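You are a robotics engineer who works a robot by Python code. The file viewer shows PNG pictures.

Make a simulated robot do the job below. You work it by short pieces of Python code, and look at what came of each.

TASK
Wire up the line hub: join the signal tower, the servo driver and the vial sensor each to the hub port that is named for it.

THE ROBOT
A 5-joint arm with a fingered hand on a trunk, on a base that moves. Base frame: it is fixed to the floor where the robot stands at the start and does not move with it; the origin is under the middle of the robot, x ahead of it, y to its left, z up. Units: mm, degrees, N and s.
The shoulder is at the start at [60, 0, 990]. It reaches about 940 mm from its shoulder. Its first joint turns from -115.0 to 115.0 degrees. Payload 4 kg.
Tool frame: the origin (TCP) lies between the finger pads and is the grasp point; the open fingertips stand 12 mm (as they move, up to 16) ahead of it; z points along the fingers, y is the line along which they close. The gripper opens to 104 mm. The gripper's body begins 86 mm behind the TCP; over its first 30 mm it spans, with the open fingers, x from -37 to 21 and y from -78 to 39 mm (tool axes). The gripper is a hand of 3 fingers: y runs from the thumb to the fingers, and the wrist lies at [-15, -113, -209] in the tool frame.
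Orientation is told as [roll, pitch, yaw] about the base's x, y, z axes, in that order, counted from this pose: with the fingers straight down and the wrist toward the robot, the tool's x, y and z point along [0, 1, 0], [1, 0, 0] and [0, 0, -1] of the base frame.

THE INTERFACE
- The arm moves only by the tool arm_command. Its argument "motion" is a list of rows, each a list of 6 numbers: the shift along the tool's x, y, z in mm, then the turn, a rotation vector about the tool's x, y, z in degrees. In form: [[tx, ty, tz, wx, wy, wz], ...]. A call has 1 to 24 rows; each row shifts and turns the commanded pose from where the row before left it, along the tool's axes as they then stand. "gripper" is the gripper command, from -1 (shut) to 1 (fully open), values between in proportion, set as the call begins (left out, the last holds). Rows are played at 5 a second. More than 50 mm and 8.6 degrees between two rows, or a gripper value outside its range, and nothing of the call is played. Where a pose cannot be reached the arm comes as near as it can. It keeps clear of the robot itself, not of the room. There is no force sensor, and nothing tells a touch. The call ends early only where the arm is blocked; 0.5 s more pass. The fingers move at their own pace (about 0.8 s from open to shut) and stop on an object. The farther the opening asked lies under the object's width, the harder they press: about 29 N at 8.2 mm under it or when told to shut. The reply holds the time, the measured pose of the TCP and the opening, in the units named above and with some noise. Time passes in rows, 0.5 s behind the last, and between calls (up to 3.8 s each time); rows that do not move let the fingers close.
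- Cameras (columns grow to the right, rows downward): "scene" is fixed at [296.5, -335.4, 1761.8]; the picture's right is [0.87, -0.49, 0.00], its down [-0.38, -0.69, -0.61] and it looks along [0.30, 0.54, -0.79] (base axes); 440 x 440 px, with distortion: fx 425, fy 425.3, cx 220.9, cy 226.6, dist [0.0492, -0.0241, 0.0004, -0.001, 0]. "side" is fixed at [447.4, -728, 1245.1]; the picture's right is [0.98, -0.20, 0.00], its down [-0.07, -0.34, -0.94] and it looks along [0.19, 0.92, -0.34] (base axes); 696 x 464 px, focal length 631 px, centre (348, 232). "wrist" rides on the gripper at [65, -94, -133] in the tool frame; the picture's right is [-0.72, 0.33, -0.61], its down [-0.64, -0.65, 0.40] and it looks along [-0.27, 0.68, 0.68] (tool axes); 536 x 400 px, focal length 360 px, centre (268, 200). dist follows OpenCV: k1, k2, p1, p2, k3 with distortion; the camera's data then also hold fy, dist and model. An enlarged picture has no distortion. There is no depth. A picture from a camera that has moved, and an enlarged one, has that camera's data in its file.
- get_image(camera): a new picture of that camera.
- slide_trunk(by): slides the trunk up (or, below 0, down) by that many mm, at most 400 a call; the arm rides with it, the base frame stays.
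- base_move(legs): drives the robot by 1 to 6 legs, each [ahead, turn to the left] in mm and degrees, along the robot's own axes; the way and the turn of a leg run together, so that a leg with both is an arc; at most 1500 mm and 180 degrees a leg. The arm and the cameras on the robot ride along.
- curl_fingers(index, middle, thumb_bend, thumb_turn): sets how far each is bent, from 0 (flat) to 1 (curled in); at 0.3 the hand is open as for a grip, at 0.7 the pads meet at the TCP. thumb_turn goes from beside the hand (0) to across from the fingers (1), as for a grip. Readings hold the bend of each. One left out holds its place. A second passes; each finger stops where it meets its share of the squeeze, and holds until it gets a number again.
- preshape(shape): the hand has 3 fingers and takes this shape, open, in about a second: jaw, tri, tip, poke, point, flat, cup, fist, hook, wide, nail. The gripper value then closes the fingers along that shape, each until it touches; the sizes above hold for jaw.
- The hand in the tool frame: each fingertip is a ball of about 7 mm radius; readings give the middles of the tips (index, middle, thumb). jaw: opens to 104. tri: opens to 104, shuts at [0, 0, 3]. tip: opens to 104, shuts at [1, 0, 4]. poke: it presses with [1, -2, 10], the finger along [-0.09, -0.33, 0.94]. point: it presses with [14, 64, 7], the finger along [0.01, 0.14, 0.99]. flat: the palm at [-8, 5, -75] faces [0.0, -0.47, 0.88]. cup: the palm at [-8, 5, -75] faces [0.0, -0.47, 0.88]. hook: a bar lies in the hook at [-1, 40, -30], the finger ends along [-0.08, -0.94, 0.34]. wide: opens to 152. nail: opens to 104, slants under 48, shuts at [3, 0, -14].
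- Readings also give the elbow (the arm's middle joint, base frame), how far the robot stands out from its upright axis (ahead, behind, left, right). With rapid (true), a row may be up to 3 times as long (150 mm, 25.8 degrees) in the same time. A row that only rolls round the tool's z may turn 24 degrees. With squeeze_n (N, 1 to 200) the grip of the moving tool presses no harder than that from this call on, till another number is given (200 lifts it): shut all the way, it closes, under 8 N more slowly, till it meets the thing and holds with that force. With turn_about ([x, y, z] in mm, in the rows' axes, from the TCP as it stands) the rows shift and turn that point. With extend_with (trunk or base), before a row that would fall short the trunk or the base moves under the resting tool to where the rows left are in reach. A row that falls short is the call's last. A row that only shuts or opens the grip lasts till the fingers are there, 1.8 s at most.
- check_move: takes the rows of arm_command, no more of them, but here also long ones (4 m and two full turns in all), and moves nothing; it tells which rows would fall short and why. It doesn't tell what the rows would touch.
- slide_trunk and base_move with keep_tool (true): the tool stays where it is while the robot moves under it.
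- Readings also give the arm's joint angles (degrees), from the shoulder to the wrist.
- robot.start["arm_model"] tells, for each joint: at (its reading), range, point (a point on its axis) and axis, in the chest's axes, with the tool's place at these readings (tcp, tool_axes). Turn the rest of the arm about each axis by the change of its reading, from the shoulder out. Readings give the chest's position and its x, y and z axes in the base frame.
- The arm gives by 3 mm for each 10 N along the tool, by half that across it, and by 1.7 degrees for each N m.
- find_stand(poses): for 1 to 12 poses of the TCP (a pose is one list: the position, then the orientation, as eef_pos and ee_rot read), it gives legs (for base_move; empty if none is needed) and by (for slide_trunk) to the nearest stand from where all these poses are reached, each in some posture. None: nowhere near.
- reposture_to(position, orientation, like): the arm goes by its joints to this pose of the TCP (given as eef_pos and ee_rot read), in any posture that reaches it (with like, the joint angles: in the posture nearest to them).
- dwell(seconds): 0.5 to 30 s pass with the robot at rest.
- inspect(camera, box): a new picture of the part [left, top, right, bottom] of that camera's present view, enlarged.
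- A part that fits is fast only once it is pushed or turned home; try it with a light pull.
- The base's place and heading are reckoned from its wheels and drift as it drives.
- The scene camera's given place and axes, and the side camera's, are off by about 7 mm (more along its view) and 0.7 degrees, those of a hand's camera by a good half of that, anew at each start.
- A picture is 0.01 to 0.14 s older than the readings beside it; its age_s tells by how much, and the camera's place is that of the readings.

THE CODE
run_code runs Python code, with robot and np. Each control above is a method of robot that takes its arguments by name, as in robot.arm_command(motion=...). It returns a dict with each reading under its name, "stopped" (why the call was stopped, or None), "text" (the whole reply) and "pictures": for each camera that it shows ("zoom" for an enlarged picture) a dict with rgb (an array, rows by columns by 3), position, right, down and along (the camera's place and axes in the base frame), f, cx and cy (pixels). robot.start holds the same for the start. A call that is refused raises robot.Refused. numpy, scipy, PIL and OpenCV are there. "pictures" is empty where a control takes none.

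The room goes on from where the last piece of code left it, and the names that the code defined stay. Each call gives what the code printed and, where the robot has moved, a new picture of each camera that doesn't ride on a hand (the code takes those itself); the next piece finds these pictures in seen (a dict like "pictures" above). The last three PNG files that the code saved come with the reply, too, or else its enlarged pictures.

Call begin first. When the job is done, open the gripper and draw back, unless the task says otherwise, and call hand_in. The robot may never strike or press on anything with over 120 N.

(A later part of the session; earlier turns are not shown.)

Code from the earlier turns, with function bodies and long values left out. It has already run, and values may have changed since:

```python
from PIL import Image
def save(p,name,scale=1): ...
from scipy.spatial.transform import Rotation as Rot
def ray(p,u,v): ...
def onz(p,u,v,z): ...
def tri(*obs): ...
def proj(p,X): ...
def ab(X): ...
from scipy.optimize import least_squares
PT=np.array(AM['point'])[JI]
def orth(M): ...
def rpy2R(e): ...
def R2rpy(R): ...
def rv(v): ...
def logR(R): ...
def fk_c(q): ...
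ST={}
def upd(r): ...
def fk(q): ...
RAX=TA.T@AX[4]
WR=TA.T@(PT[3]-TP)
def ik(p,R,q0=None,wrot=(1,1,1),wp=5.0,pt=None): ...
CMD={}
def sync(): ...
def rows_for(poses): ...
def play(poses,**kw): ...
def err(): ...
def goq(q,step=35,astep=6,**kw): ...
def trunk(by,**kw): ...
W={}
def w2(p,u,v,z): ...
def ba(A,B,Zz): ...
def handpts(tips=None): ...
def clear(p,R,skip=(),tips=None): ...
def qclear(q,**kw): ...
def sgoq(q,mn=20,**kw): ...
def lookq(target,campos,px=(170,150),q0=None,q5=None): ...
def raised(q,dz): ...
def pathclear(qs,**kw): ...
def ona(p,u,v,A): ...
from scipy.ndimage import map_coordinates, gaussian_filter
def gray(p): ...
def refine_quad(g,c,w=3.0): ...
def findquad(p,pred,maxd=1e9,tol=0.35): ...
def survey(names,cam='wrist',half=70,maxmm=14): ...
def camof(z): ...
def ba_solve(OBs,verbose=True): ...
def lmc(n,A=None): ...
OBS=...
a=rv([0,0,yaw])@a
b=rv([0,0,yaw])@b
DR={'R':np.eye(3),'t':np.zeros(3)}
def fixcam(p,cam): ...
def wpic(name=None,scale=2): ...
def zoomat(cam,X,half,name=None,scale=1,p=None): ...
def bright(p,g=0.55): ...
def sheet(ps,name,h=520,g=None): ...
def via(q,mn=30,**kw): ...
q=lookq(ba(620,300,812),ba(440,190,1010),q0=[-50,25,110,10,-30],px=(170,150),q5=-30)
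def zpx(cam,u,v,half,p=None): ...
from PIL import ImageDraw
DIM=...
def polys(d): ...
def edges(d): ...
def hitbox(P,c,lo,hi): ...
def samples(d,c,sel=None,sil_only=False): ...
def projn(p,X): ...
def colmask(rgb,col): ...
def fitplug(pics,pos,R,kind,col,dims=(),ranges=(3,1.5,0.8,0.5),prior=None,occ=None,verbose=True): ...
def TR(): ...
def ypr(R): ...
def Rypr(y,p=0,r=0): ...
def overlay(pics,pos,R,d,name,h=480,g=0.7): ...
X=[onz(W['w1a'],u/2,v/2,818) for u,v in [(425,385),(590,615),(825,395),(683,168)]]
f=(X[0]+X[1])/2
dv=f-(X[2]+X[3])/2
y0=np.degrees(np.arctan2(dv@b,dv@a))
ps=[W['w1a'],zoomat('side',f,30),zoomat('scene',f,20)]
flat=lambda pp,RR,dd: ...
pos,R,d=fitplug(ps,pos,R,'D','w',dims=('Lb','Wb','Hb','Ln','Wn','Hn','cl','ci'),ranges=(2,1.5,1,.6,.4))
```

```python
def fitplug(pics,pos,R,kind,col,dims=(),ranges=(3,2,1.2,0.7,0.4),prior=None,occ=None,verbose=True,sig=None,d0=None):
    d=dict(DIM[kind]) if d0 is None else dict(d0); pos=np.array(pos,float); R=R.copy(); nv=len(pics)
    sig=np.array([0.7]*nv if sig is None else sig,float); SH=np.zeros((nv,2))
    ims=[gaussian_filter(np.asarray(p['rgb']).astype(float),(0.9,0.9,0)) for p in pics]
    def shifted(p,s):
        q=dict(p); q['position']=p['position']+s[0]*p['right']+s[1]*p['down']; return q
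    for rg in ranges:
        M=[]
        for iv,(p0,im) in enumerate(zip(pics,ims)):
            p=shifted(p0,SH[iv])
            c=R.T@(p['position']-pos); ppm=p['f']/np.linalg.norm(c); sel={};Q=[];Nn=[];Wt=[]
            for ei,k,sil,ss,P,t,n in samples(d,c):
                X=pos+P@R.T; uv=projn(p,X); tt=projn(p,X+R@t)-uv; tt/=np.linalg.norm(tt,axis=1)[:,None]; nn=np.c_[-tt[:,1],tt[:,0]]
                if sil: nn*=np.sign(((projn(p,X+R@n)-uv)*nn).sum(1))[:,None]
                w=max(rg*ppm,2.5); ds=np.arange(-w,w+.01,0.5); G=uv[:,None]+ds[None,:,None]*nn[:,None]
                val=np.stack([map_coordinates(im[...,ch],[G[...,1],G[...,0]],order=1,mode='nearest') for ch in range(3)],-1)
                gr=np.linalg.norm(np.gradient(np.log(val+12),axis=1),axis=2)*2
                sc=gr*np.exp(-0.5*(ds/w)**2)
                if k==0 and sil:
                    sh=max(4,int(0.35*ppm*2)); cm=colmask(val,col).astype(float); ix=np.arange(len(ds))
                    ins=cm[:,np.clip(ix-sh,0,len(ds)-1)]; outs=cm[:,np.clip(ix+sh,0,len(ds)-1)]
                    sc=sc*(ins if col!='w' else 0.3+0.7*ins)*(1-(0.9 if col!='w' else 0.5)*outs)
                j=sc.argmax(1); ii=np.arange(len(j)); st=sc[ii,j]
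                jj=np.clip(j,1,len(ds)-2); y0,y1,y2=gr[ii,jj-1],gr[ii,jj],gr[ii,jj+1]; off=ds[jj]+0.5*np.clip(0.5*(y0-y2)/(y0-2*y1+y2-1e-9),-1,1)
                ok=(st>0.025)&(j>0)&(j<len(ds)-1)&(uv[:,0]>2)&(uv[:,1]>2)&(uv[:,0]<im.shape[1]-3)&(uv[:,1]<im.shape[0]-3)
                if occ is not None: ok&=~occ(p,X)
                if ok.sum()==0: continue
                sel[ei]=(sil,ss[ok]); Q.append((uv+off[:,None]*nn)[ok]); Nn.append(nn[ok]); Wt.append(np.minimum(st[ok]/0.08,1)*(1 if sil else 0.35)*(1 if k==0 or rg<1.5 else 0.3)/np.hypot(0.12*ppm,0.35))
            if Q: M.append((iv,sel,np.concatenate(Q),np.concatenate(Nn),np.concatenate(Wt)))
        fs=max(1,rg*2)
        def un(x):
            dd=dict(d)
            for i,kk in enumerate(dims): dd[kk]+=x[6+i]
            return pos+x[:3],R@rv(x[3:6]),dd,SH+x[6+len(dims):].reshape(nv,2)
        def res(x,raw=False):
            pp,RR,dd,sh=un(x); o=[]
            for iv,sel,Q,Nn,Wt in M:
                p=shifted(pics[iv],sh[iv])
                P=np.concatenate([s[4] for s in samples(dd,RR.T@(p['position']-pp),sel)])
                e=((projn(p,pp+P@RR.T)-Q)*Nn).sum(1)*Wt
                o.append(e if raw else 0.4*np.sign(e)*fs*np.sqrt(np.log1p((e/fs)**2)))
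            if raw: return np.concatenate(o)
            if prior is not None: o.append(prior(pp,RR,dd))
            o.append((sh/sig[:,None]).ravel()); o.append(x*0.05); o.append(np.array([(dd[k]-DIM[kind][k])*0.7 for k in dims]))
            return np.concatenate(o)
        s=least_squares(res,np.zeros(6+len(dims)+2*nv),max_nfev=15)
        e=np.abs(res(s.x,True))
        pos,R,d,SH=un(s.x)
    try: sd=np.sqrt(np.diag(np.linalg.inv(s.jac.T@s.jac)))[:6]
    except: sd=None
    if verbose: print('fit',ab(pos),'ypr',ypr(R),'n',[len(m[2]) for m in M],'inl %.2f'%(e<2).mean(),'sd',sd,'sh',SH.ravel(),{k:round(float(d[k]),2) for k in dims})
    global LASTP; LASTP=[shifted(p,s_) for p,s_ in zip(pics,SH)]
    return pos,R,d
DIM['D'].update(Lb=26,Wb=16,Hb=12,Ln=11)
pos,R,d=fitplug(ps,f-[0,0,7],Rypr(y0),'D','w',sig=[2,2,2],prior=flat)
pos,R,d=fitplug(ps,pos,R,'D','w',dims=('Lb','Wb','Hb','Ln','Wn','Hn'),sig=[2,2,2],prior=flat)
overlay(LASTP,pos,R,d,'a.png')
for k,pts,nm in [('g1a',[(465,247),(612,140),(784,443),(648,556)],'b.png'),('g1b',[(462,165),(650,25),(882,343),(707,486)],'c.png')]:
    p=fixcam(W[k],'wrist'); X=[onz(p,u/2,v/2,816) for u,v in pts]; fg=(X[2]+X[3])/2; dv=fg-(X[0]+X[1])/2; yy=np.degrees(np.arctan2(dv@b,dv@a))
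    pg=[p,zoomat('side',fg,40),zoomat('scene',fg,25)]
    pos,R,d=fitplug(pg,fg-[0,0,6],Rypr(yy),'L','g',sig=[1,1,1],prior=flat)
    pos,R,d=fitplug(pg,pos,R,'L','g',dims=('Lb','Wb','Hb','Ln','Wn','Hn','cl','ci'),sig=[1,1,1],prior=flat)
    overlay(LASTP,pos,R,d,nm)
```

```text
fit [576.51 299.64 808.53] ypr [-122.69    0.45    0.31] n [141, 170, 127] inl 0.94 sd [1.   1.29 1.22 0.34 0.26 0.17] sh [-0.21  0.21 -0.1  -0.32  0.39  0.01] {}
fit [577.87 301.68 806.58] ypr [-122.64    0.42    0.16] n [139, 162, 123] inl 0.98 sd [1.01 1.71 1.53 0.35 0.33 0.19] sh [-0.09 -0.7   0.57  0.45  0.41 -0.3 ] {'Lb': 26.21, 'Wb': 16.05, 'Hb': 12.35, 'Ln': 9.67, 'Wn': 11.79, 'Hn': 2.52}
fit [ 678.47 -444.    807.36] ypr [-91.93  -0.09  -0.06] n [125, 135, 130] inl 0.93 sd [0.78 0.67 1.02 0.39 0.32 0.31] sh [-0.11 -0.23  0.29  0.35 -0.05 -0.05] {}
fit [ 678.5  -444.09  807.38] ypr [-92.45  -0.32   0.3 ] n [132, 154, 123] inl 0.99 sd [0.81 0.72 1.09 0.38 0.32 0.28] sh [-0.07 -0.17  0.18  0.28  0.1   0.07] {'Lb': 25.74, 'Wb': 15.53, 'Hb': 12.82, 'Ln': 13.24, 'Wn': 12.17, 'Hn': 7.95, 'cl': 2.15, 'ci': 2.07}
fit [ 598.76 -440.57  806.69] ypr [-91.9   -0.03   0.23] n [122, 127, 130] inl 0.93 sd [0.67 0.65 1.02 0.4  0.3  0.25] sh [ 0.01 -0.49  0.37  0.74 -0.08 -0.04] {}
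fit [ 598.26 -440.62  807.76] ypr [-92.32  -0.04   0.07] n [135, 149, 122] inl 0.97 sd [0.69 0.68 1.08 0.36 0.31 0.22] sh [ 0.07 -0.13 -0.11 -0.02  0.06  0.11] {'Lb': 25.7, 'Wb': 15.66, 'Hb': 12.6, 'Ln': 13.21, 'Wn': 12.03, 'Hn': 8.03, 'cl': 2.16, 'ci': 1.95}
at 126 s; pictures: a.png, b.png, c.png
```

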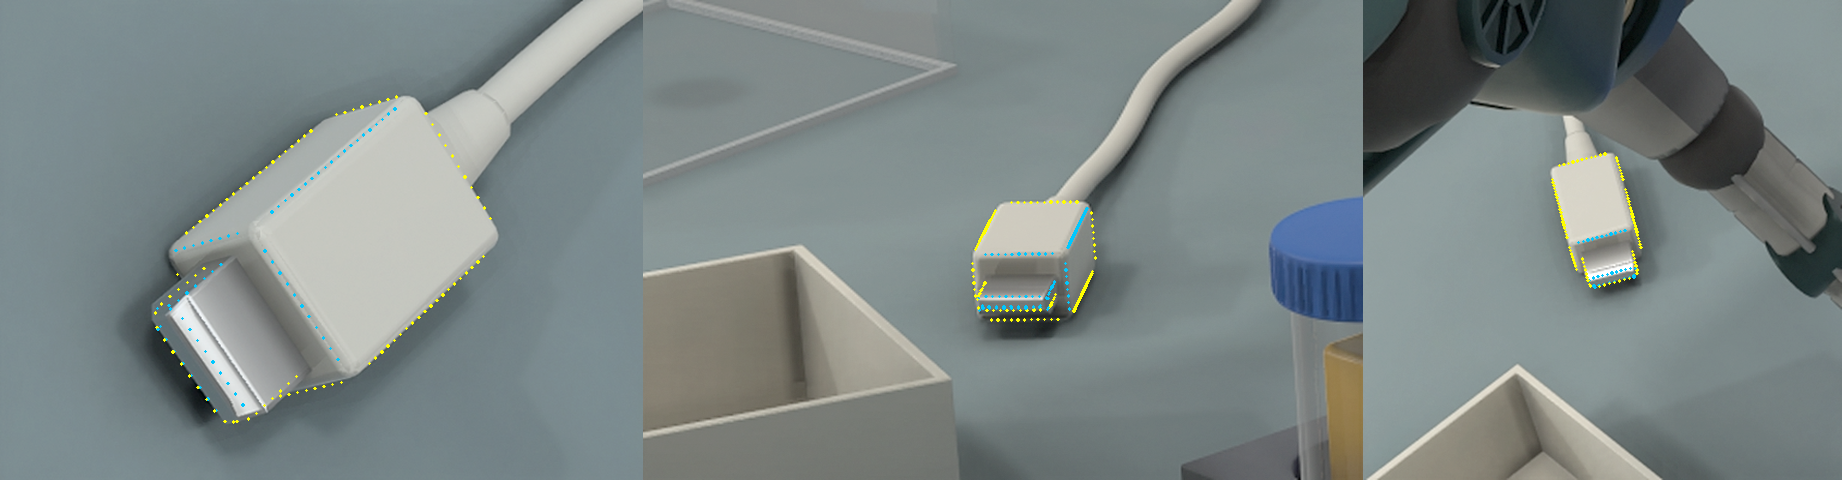

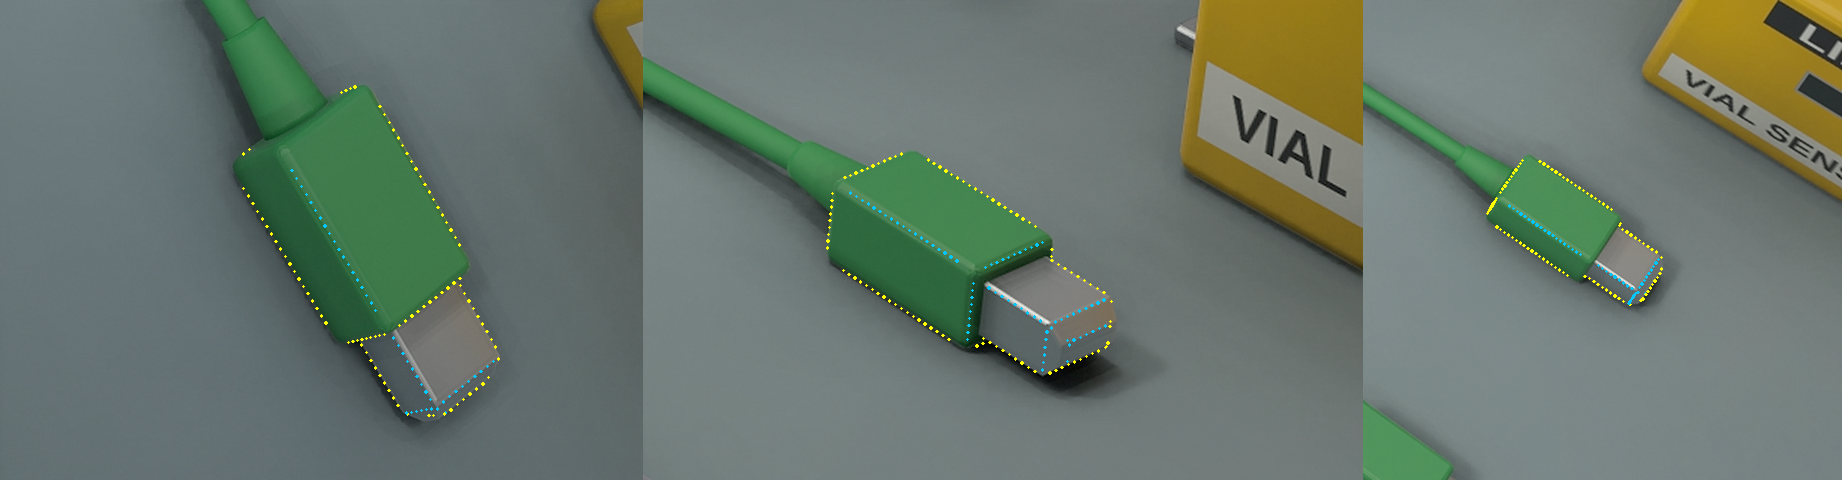

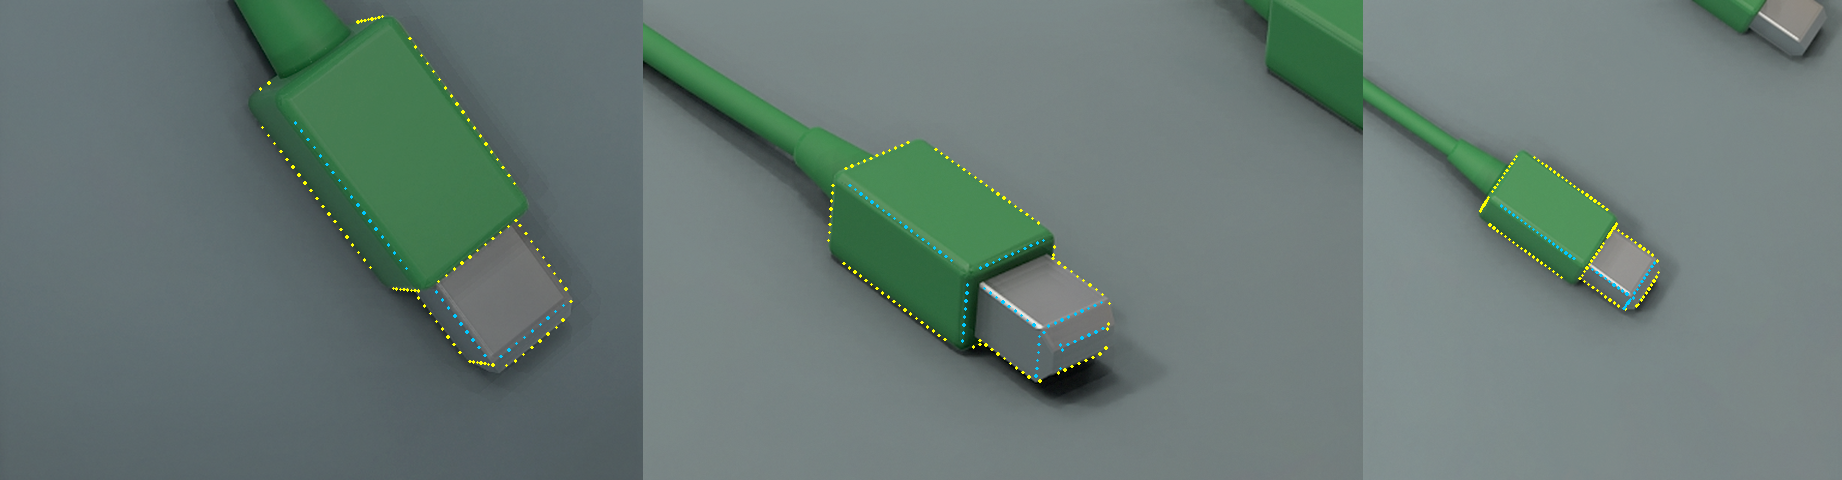

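```python
DIM['L'].update(Lb=25.8,Wb=15.7,Hb=12.5,Ln=13.2,Wn=12.05,Hn=8.0,cl=2.15,ci=2.0)
DIM['D'].update(Lb=25.9,Wb=15.8,Hb=12.4,Ln=9.6,Wn=12.1,Hn=4.6,cl=2.1,ci=1.0)
TZ=801.; OBS['table']=(365,890,-600,536,TZ)
def grip(g,n=4,**kw):
    return upd(robot.arm_command(motion=[[0]*6]*n,gripper=g,**kw))
def Rgrasp(yaw,phi,rho=0,cfg=2):
    # tool orientation for a flat plug whose nose heads 'yaw' (table frame)
    P=Rypr(yaw); u,v,w=P.T
    R=np.array([-u,v,-w]).T if cfg==2 else np.array([u,-v,-w]).T
    R=rv(-v*phi)@R
    return R@rv([rho,0,0])
for rho in(0,10):
    R=Rgrasp(0,30,rho); print(TR().T@R, TR().T@R@RAX)
q,e1,e2=ik(ba(560,-380,930),Rgrasp(-92,0),q0=[15,40,80,0,0]); print(q,e1,e2)
via(q)
ims=[]
for sh in ('tip','nail','tri','jaw'):
    upd(robot.preshape(shape=sh))
    for g in (1,0,-0.4,-0.7,-1):
        r=grip(g,squeeze_n=10); print(sh,g,r['finger_gap'],r['bend'],r['fingertips'])
        if g==-0.7: ims.append((zoomat('side',ST['p']+[0,0,25],75),zpx('wrist',268,230,190)))
sheet([i[0] for i in ims[:2]],'a.png',600,g=.6); sheet([i[0] for i in ims[2:]],'b.png',600,g=.6); sheet([i[1] for i in ims],'c.png',360,g=.6)
```

```text
[[-0.87 -0.    0.5 ]
 [-0.    1.   -0.  ]
 [-0.5  -0.   -0.87]] [ 0.4   0.6  -0.69]
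[[-0.87  0.09  0.49]
 [-0.    0.98 -0.17]
 [-0.5  -0.15 -0.85]] [ 0.45  0.45 -0.77]
[ 12.24  35.45  93.85  18.5  -27.97] [ 0.01  0.04 -0.  ] [-16.11   3.49  -9.68]
tip 1 104.2 [0.3, 0.93, 0.3, 0.97] [[0.3, 57.8, 1.8], [-8.6, -3.7, -46.8], [-0.3, -59.6, 2.6]]
tip 0 51.3 [0.5, 0.93, 0.51, 1.0] [[-0.4, 33.0, 4.1], [-8.6, -3.7, -46.8], [-0.4, -34.1, 2.6]]
tip -0.4 31.8 [0.58, 0.93, 0.58, 1.0] [[0.5, 22.5, 3.8], [-8.6, -3.7, -46.8], [0.2, -23.2, 3.3]]
tip -0.7 17.5 [0.65, 0.93, 0.64, 1.0] [[2.1, 14.5, 2.5], [-8.6, -3.7, -46.8], [-0.3, -15.5, 3.1]]
tip -1 0.0 [0.69, 0.97, 0.7, 1.0] [[0.7, 5.9, 4.7], [-9.0, -4.0, -53.9], [-1.6, -3.1, 2.6]]
nail 1 95.6 [0.31, 0.93, 0.33, 0.97] [[0.8, 56.4, 3.1], [-8.3, -4.2, -48.5], [0.2, -60.2, 1.7]]
nail 0 52.7 [0.6, 0.94, 0.38, 1.0] [[0.4, 28.9, -9.6], [-7.4, -4.4, -48.3], [-0.1, -29.5, -10.5]]
nail -0.4 31.2 [0.7, 0.93, 0.5, 1.0] [[2.3, 21.9, -14.2], [-9.6, -4.1, -46.6], [2.0, -23.3, -15.5]]
nail -0.7 15.8 [0.73, 0.93, 0.5, 1.0] [[3.2, 15.4, -13.9], [-9.6, -4.1, -46.6], [2.2, -14.6, -15.2]]
nail -1 0.3 [0.77, 0.95, 0.5, 1.0] [[4.5, 2.5, -14.2], [-9.1, -3.9, -49.4], [3.4, -6.9, -14.8]]
tri 1 102.9 [0.32, 0.3, 0.33, 0.97] [[8.6, 56.3, 3.6], [-9.6, 59.2, 4.0], [-0.2, -59.3, 1.5]]
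tri 0 51.1 [0.5, 0.5, 0.5, 1.0] [[7.8, 33.2, 4.5], [-9.0, 32.6, 4.1], [0.0, -34.1, 3.4]]
tri -0.4 29.6 [0.58, 0.58, 0.59, 1.0] [[8.9, 22.0, 4.5], [-8.9, 22.0, 3.2], [0.1, -21.7, 2.9]]
tri -0.7 16.3 [0.64, 0.64, 0.64, 1.0] [[7.9, 14.2, 3.8], [-8.5, 13.9, 4.2], [-0.8, -14.6, 3.6]]
tri -1 0.0 [0.7, 0.71, 0.7, 1.0] [[7.6, 3.1, 4.4], [-8.2, 2.1, 2.6], [-0.3, -4.0, 1.8]]
jaw 1 102.0 [0.3, 0.3, 0.32, 0.97] [[6.1, 58.5, 3.3], [-9.7, 58.7, 3.8], [-0.8, -60.3, 2.5]]
jaw 0 51.4 [0.5, 0.5, 0.5, 1.0] [[6.4, 32.9, 4.0], [-10.6, 32.8, 4.1], [0.2, -33.6, 2.8]]
jaw -0.4 31.9 [0.58, 0.58, 0.58, 1.0] [[6.2, 23.0, 4.0], [-11.0, 22.8, 4.2], [0.2, -22.1, 2.6]]
jaw -0.7 13.1 [0.64, 0.64, 0.65, 1.0] [[6.4, 15.4, 4.1], [-10.3, 15.0, 3.8], [-0.3, -15.9, 3.1]]
jaw -1 0.1 [0.7, 0.71, 0.7, 1.0] [[6.4, 4.0, 4.1], [-11.3, 1.8, 3.0], [-0.3, -2.1, 1.6]]
at 168 s; pictures: scene, side, a.png, b.png, c.png
```

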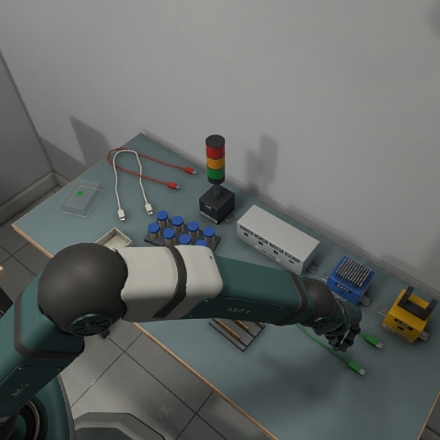

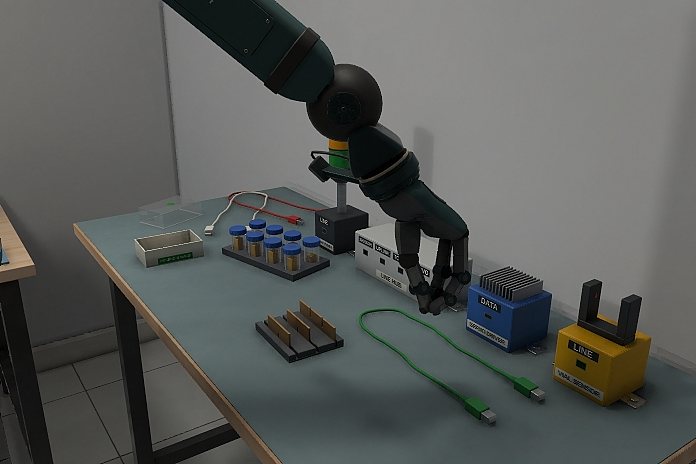

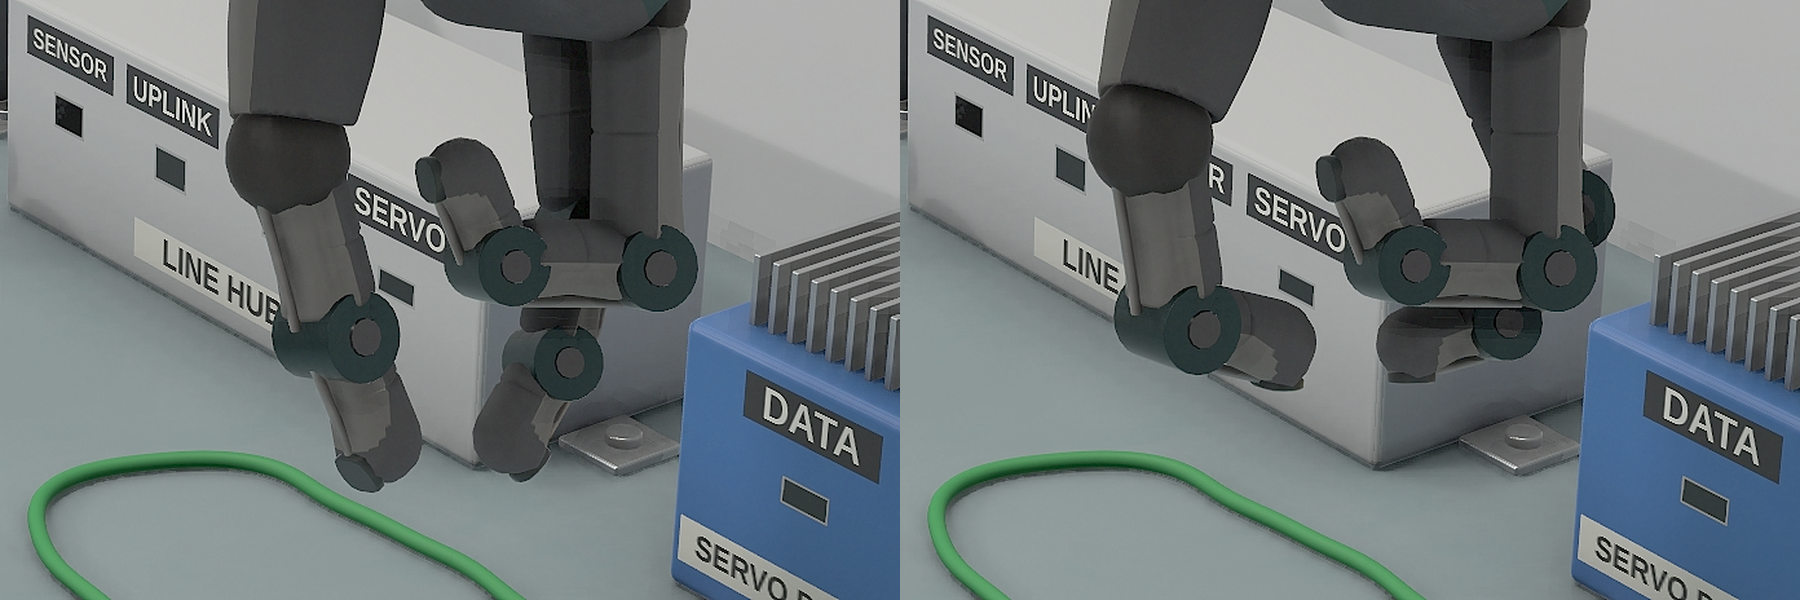

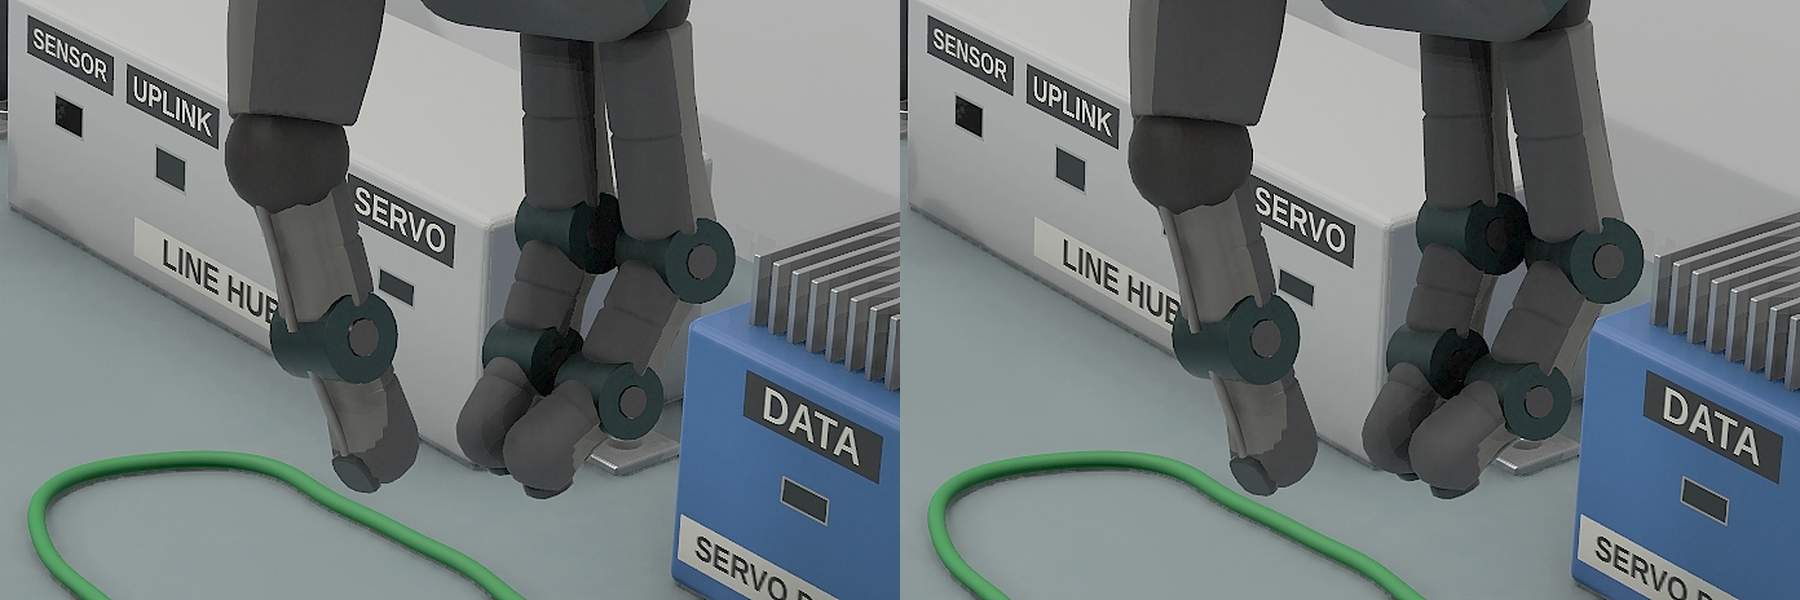

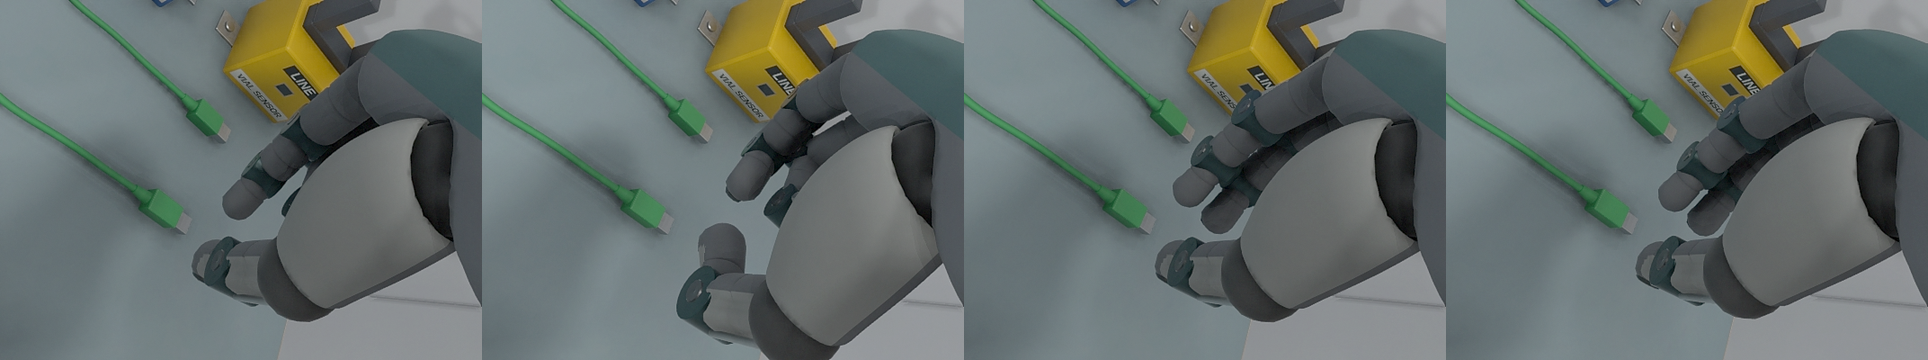

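```python
from scipy.optimize import brentq, minimize_scalar
PIN=np.array([0.5,-0.5,3.2])
def blend(g=0.35):
    CMD['p']=CMD['p']+g*(ST['p']-CMD['p']); CMD['R']=rv(g*logR(ST['R']@CMD['R'].T))@CMD['R']
def toO(X): return DR['R']@X+DR['t']
def frO(X): return DR['R'].T@(X-DR['t'])
def toolT(): return frO(ST['p']),DR['R'].T@ST['R']
def movel(X,R,pt=None,step=20,astep=5,wrot=(1,1,1),hold=1,check=None,bl=0.35,**kw):
    # X,R in room frame; point pt (tool frame) goes to X
    pt=PIN if pt is None else pt; X=toO(X); R=DR['R']@R
    X0=CMD['p']+CMD['R']@pt; Ra=CMD['R']; w=logR(R@Ra.T)
    n=int(max(1,np.ceil(np.linalg.norm(X-X0)/step),np.ceil(np.linalg.norm(w)/astep)))
    while True:
        q=ST['q'];poses=[]
        for i in range(n):
            t=(i+1)/n; q,e1,e2=ik(X0+(X-X0)*t,rv(w*t)@Ra,q0=q,wrot=wrot,pt=pt); poses.append(fk(q))
            if np.linalg.norm(e1)>1.5: raise Exception('out of reach %s %s %s'%(q,e1,e2))
        rw=np.array(rows_for(poses))
        if np.linalg.norm(rw[:,3:],axis=1).max()<8.3 and np.linalg.norm(rw[:,:3],axis=1).max()<48: break
        n+=2
        if n>150: raise Exception('jump')
    if check is not None:
        c=min(clear(frO(p),DR['R'].T@RR,skip=check[1]) for p,RR in poses)
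        if c[0]<check[0]: raise Exception('clearance %s'%(c,))
    r=play(poses+[poses[-1]]*hold,**kw)
    if bl: blend(bl)
    return e2
def J1pos(): return ST['cp']+ST['cR']@PT[0]
def outplane(X,R,J=None):
    # angle by which the roll axis leaves the arm's plane (room frame)
    J=frO(J1pos()) if J is None else J
    wv=X-R@PIN+R@WR-J; n=np.cross([0,0,1],wv); n/=np.linalg.norm(n); return np.degrees(np.arcsin(n@(R@RAX)))
def solvephi(X,yaw,rho=0,cfg=2,J=None):
    return brentq(lambda f: outplane(X,Rgrasp(yaw,f,rho,cfg),J),-40,80)
upd(robot.preshape(shape='tip')); grip(-0.3,squeeze_n=200)
G2=(ba(598.5,-440.6,807.2),-92.2)
Xg=G2[0]-Rypr(G2[1])[:,0]*14; Xg[2]=TZ+8.5
phi=solvephi(Xg,G2[1]); print(phi)
Rg=Rgrasp(G2[1],phi); sync()
print(movel(Xg+[0,0,30],Rg,check=(15,())),err(),ST['q'])
p=wpic(); pg=[zoomat('wrist',Xg,70,p=p),zoomat('side',Xg+[0,0,15],58),zoomat('scene',Xg,37)]
pos,R,d=fitplug(pg,G2[0],Rypr(G2[1]),'L','g',prior=flat,ranges=(2,1.2,.7,.4))
overlay(LASTP,pos,R,d,'a.png')
```

```text
29.462607825001392
[ 0. -0.  0.] (array([ 0.4, -0.5, -0.8]), array([-0.1,  0. ,  0. ])) [ 12.7  49.3  91.8  -6.9 -43.3]
fit [ 598.36 -440.55  807.4 ] ypr [-92.66  -0.48  -0.19] n [123, 158, 94] inl 0.97 sd [0.44 0.45 0.57 0.41 0.26 0.29] sh [ 0.31 -0.37 -0.11  0.17 -0.1   0.24] {}
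at 173 s; pictures: scene, side, a.png
```

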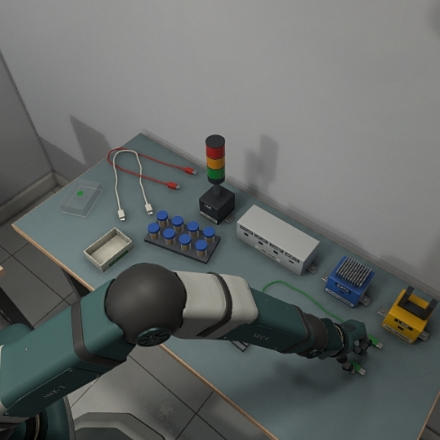

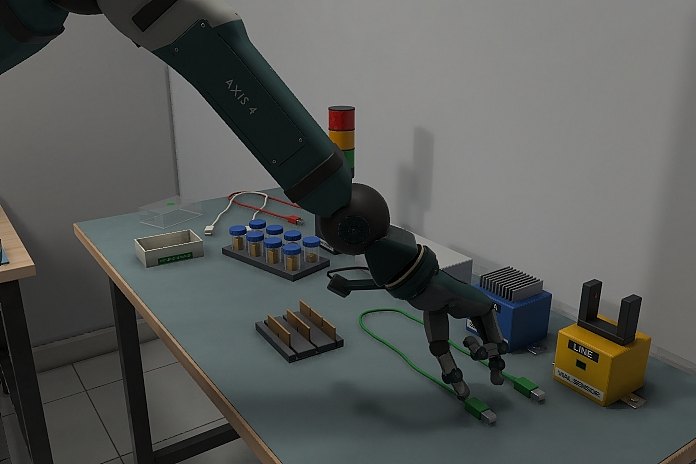

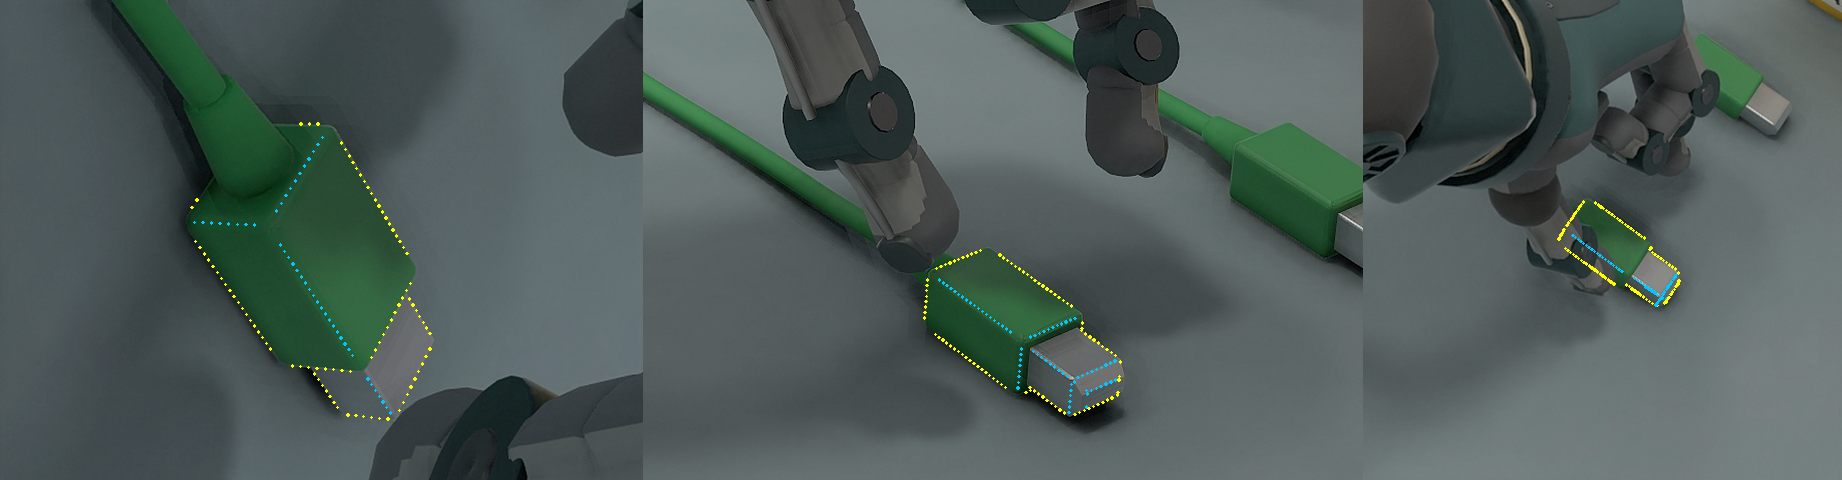

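```python
def tipsw():
    p,R=toolT(); return np.array([ab(p+R@t) for t in ST['tips']])
print(movel(Xg+[0,0,8],Rg,step=10,check=(5,('table',))),err()); print(movel(Xg,Rg,step=4),err(),tipsw(),clear(*toolT(),skip=('table',)))
r=grip(-0.5); print(r['finger_gap'],tipsw())
p=wpic(); pg=[zoomat('wrist',Xg,70,p=p),zoomat('side',Xg,40),zoomat('scene',Xg,37)]
sheet(pg,'a.png',480,g=.6)
```

```text
[ 0. -0.  0.] (array([ 1.9, -0.2, -0.6]), array([-0.1,  0.1,  0. ]))
[ 0.01 -0.    0.01] (array([ 0.4, -0.5,  0.4]), array([-0. ,  0.1, -0. ])) [[ 624.53 -429.55  810.41]
 [ 596.24 -410.17  858.82]
 [ 574.   -426.92  810.91]] (74.1, 'cam', 'tray')
24.8 [[ 620.56 -428.95  808.91]
 [ 596.15 -410.13  858.82]
 [ 577.78 -427.57  809.94]]
at 176 s; pictures: scene, side, a.png
```

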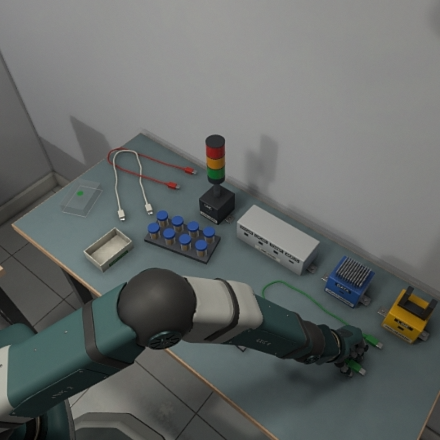

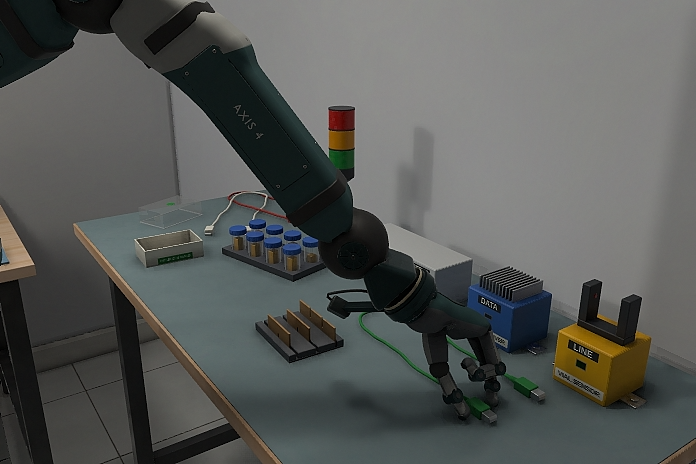

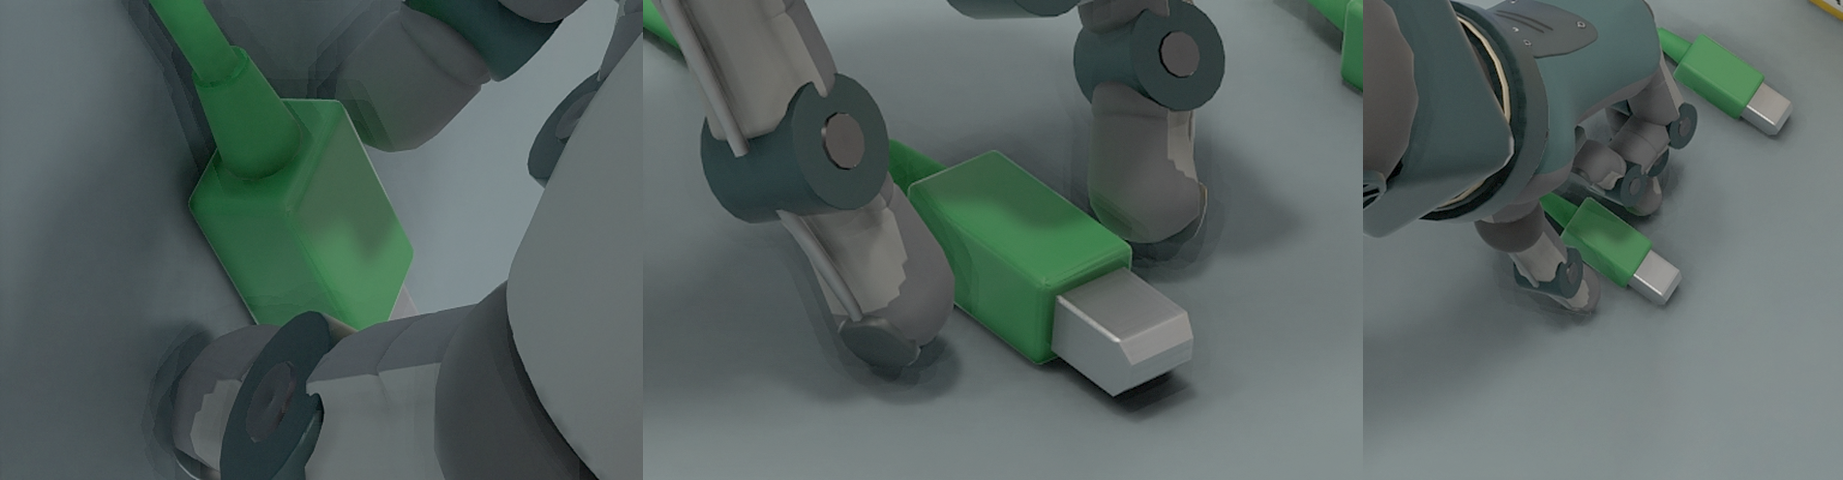

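```python
def handocc(p,X):
    # points hidden by the thumb or index (rough capsules), room frame
    tp,R=toolT(); c=p['position']; m=np.zeros(len(X),bool); T=ST['tips']
    caps=[(T[2],T[2]+[2,-9,-19],7.6),(T[2]+[2,-9,-19],T[2]+[2,-9,-19.1],10.5),(T[2]+[2,-9,-19],T[2]+[5,-21,-48],9.5),(T[2]+[5,-21,-48],np.array([8,-42,-90.]),14),
          (T[0],T[0]+[1.5,13,-13],7.6),(T[0]+[1.5,13,-13],T[0]+[4,24,-36],9)]
    D=X-c; Ld=np.linalg.norm(D,axis=1); D=D/Ld[:,None]
    for A,B,r in caps:
        for t in np.linspace(0,1,8):
            s=tp+R@(A+(B-A)*t)-c; al=D@s; m|=(np.linalg.norm(s-al[:,None]*D,axis=1)<r)&(al<Ld+2)
    return m
HOLD={}
def sethold(pos,R):
    p,Rt=toolT(); HOLD['p']=Rt.T@(pos-p); HOLD['R']=Rt.T@R
def heldpose():
    p,Rt=toolT(); return p+Rt@HOLD['p'],Rt@HOLD['R']
def meas(kind,col,cams=('wrist','side','scene'),name='a.png',ranges=(3,2,1.2,.7,.4),sig=None,init=None,store=True):
    pos,R=heldpose() if init is None else init; cen=pos-R[:,0]*7
    pg=[zoomat(c,cen,{'wrist':75,'side':40,'scene':26}[c]) for c in cams]
    pos,R,d=fitplug(pg,pos,R,kind,col,occ=handocc,ranges=ranges,sig=sig or [{'wrist':1,'side':.4,'scene':.4}[c] for c in cams])
    if name: overlay(LASTP,pos,R,d,name,g=.6)
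    if store:
        sethold(pos,R); print(' in hand',HOLD['p'],'tilt',Rot.from_matrix(np.diag([-1,1,-1])@HOLD['R'].T).as_euler('ZYX',degrees=True),'tips in plug',np.array([HOLD['R'].T@(t-HOLD['p']) for t in ST['tips'][[0,2]]]).ravel())
    return pos,R
sethold(pos,R)
r=grip(-1,n=6); print(r['finger_gap'],r['fingertips'],tipsw())
meas('L','g',name='a.png')
movel(Xg+[0,0,32],Rg,step=8); print(ST['r']['finger_gap'],ST['tips'])
meas('L','g',name='b.png')
```

```text
7.5 [[0.8, 9.3, 3.3], [-9.6, -3.0, -57.7], [0.5, -12.3, 1.7]] [[ 608.96 -427.7   810.12]
 [ 597.58 -406.26  868.35]
 [ 587.4  -426.34  811.7 ]]
fit [ 598.66 -439.89  807.97] ypr [-91.25  -0.87  -2.9 ] n [33, 107, 81] inl 0.96 sd [0.38 0.38 0.55 0.96 0.43 0.5 ] sh [ 0.05  0.58 -0.04 -0.02  0.01 -0.06] {}
 in hand [-9.08 -0.52 11.38] tilt [  2.46 -28.55  -3.17] tips in plug [-12.38   9.9    2.84 -13.24 -11.74   3.34]
7.3 [[  0.8   9.3   3.3]
 [ -8.6  -2.8 -59. ]
 [ -0.1 -12.6   2.8]]
fit [ 598.03 -438.99  838.71] ypr [-90.93  -0.13  -4.69] n [34, 103, 89] inl 0.98 sd [0.38 0.38 0.53 0.88 0.45 0.57] sh [-0.4  -0.01 -0.03 -0.05  0.06  0.  ] {}
 in hand [-9.44 -0.85 12.92] tilt [  3.84 -29.17  -5.26] tips in plug [-13.42  10.14   4.18 -13.36 -11.76   3.3 ]
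at 180 s; pictures: scene, side, a.png, b.png
```

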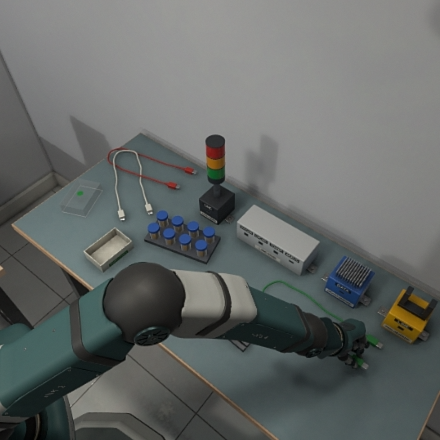

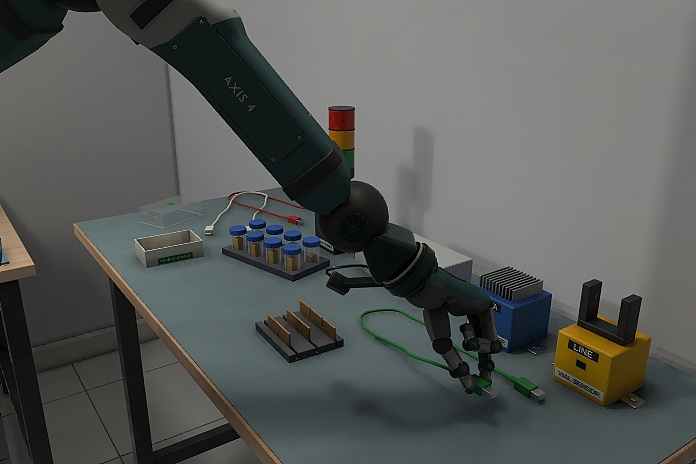

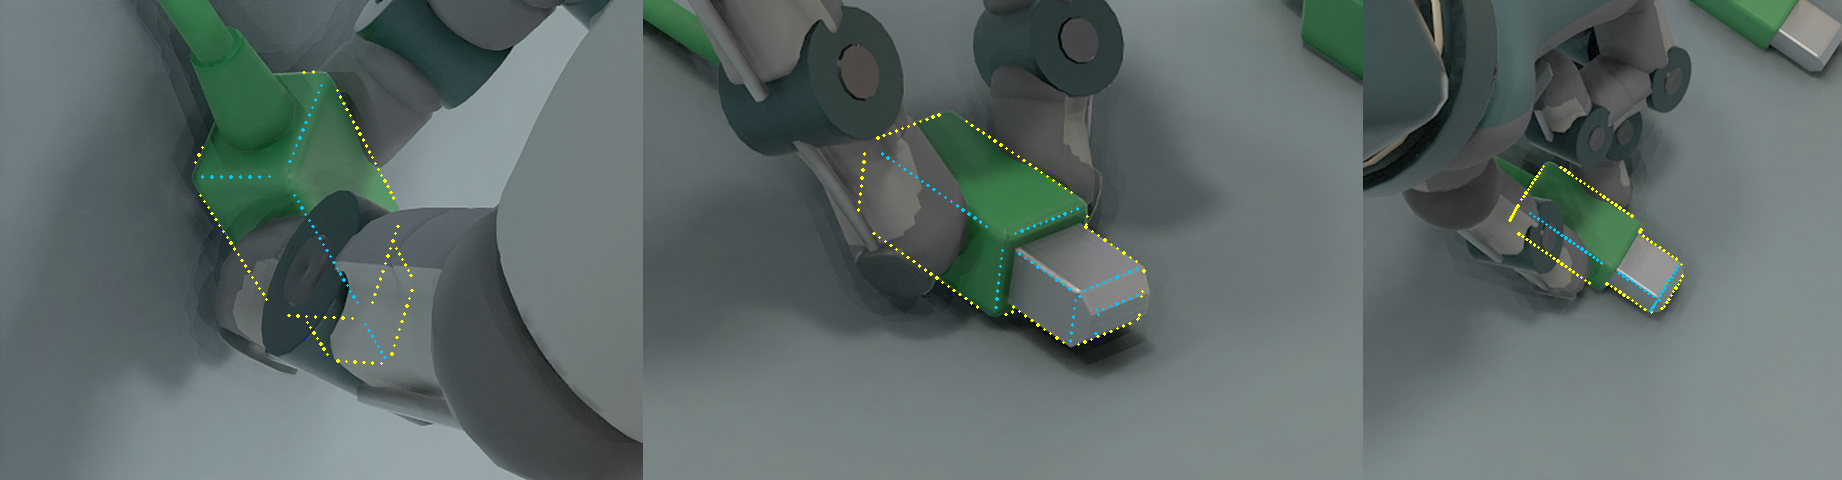

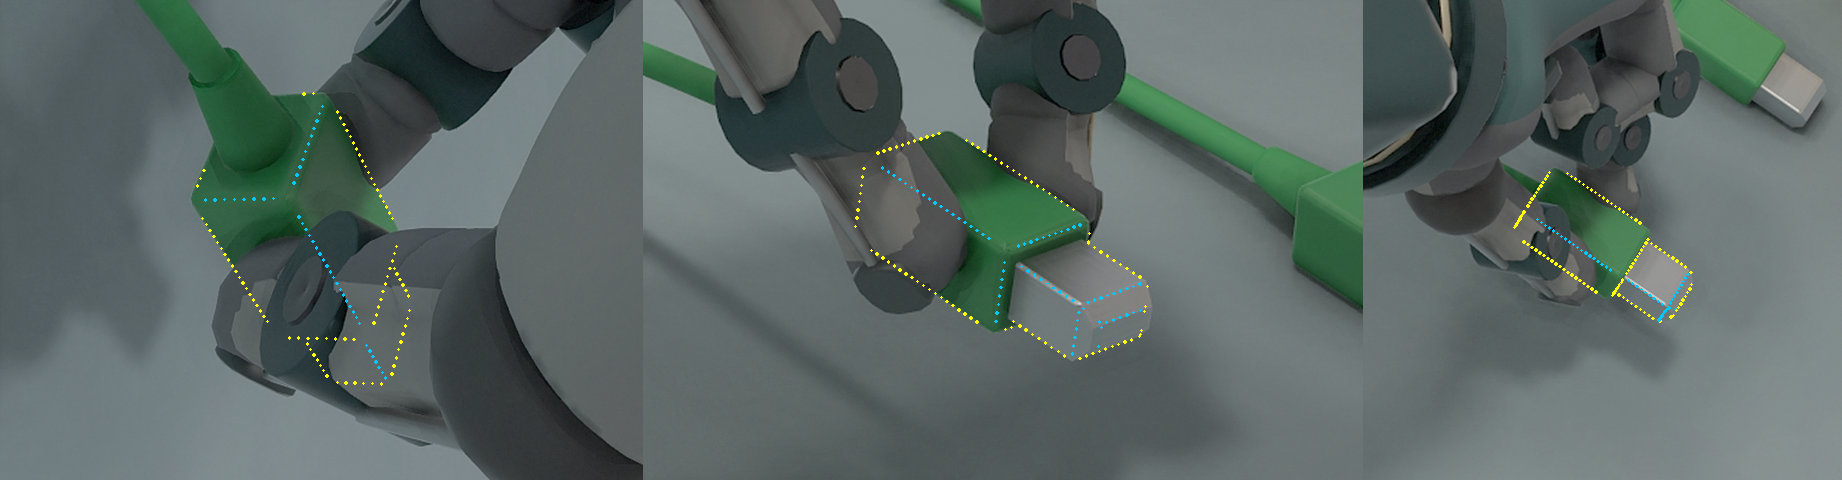

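```python
for i in range(2):
    upd(robot.dwell(seconds=10)); print(ST['r']['finger_gap'],ST['r']['bend'],ST['tips'].ravel())
    meas('L','g',name='a.png')
```

```text
7.3 [0.67, 1.0, 0.65, 1.0] [  0.8   9.3   3.3  -8.6  -2.8 -59.   -0.3 -14.    2.4]
fit [ 597.48 -438.41  838.17] ypr [-93.65   0.02  -2.45] n [38, 107, 74] inl 0.97 sd [0.37 0.38 0.53 0.91 0.41 0.58] sh [-0.42  0.   -0.05 -0.04  0.09 -0.01] {}
 in hand [-8.65 -1.38 12.97] tilt [ -0.12 -29.55  -2.7 ] tips in plug [-13.26  10.19   4.18 -12.16 -13.13   4.55]
7.3 [0.67, 1.0, 0.65, 1.0] [  0.8   9.3   3.3  -8.6  -2.8 -59.   -0.3 -14.    2.4]
fit [ 597.4  -438.92  838.63] ypr [-93.87  -0.54  -2.08] n [38, 106, 74] inl 0.97 sd [0.38 0.38 0.53 0.9  0.41 0.57] sh [-0.42 -0.   -0.03 -0.04  0.08 -0.01] {}
 in hand [-9.32 -1.44 12.83] tilt [ -0.58 -29.    -2.28] tips in plug [-13.78  10.21   3.79 -12.57 -13.09   4.3 ]
at 200 s; pictures: scene, side, a.png
```

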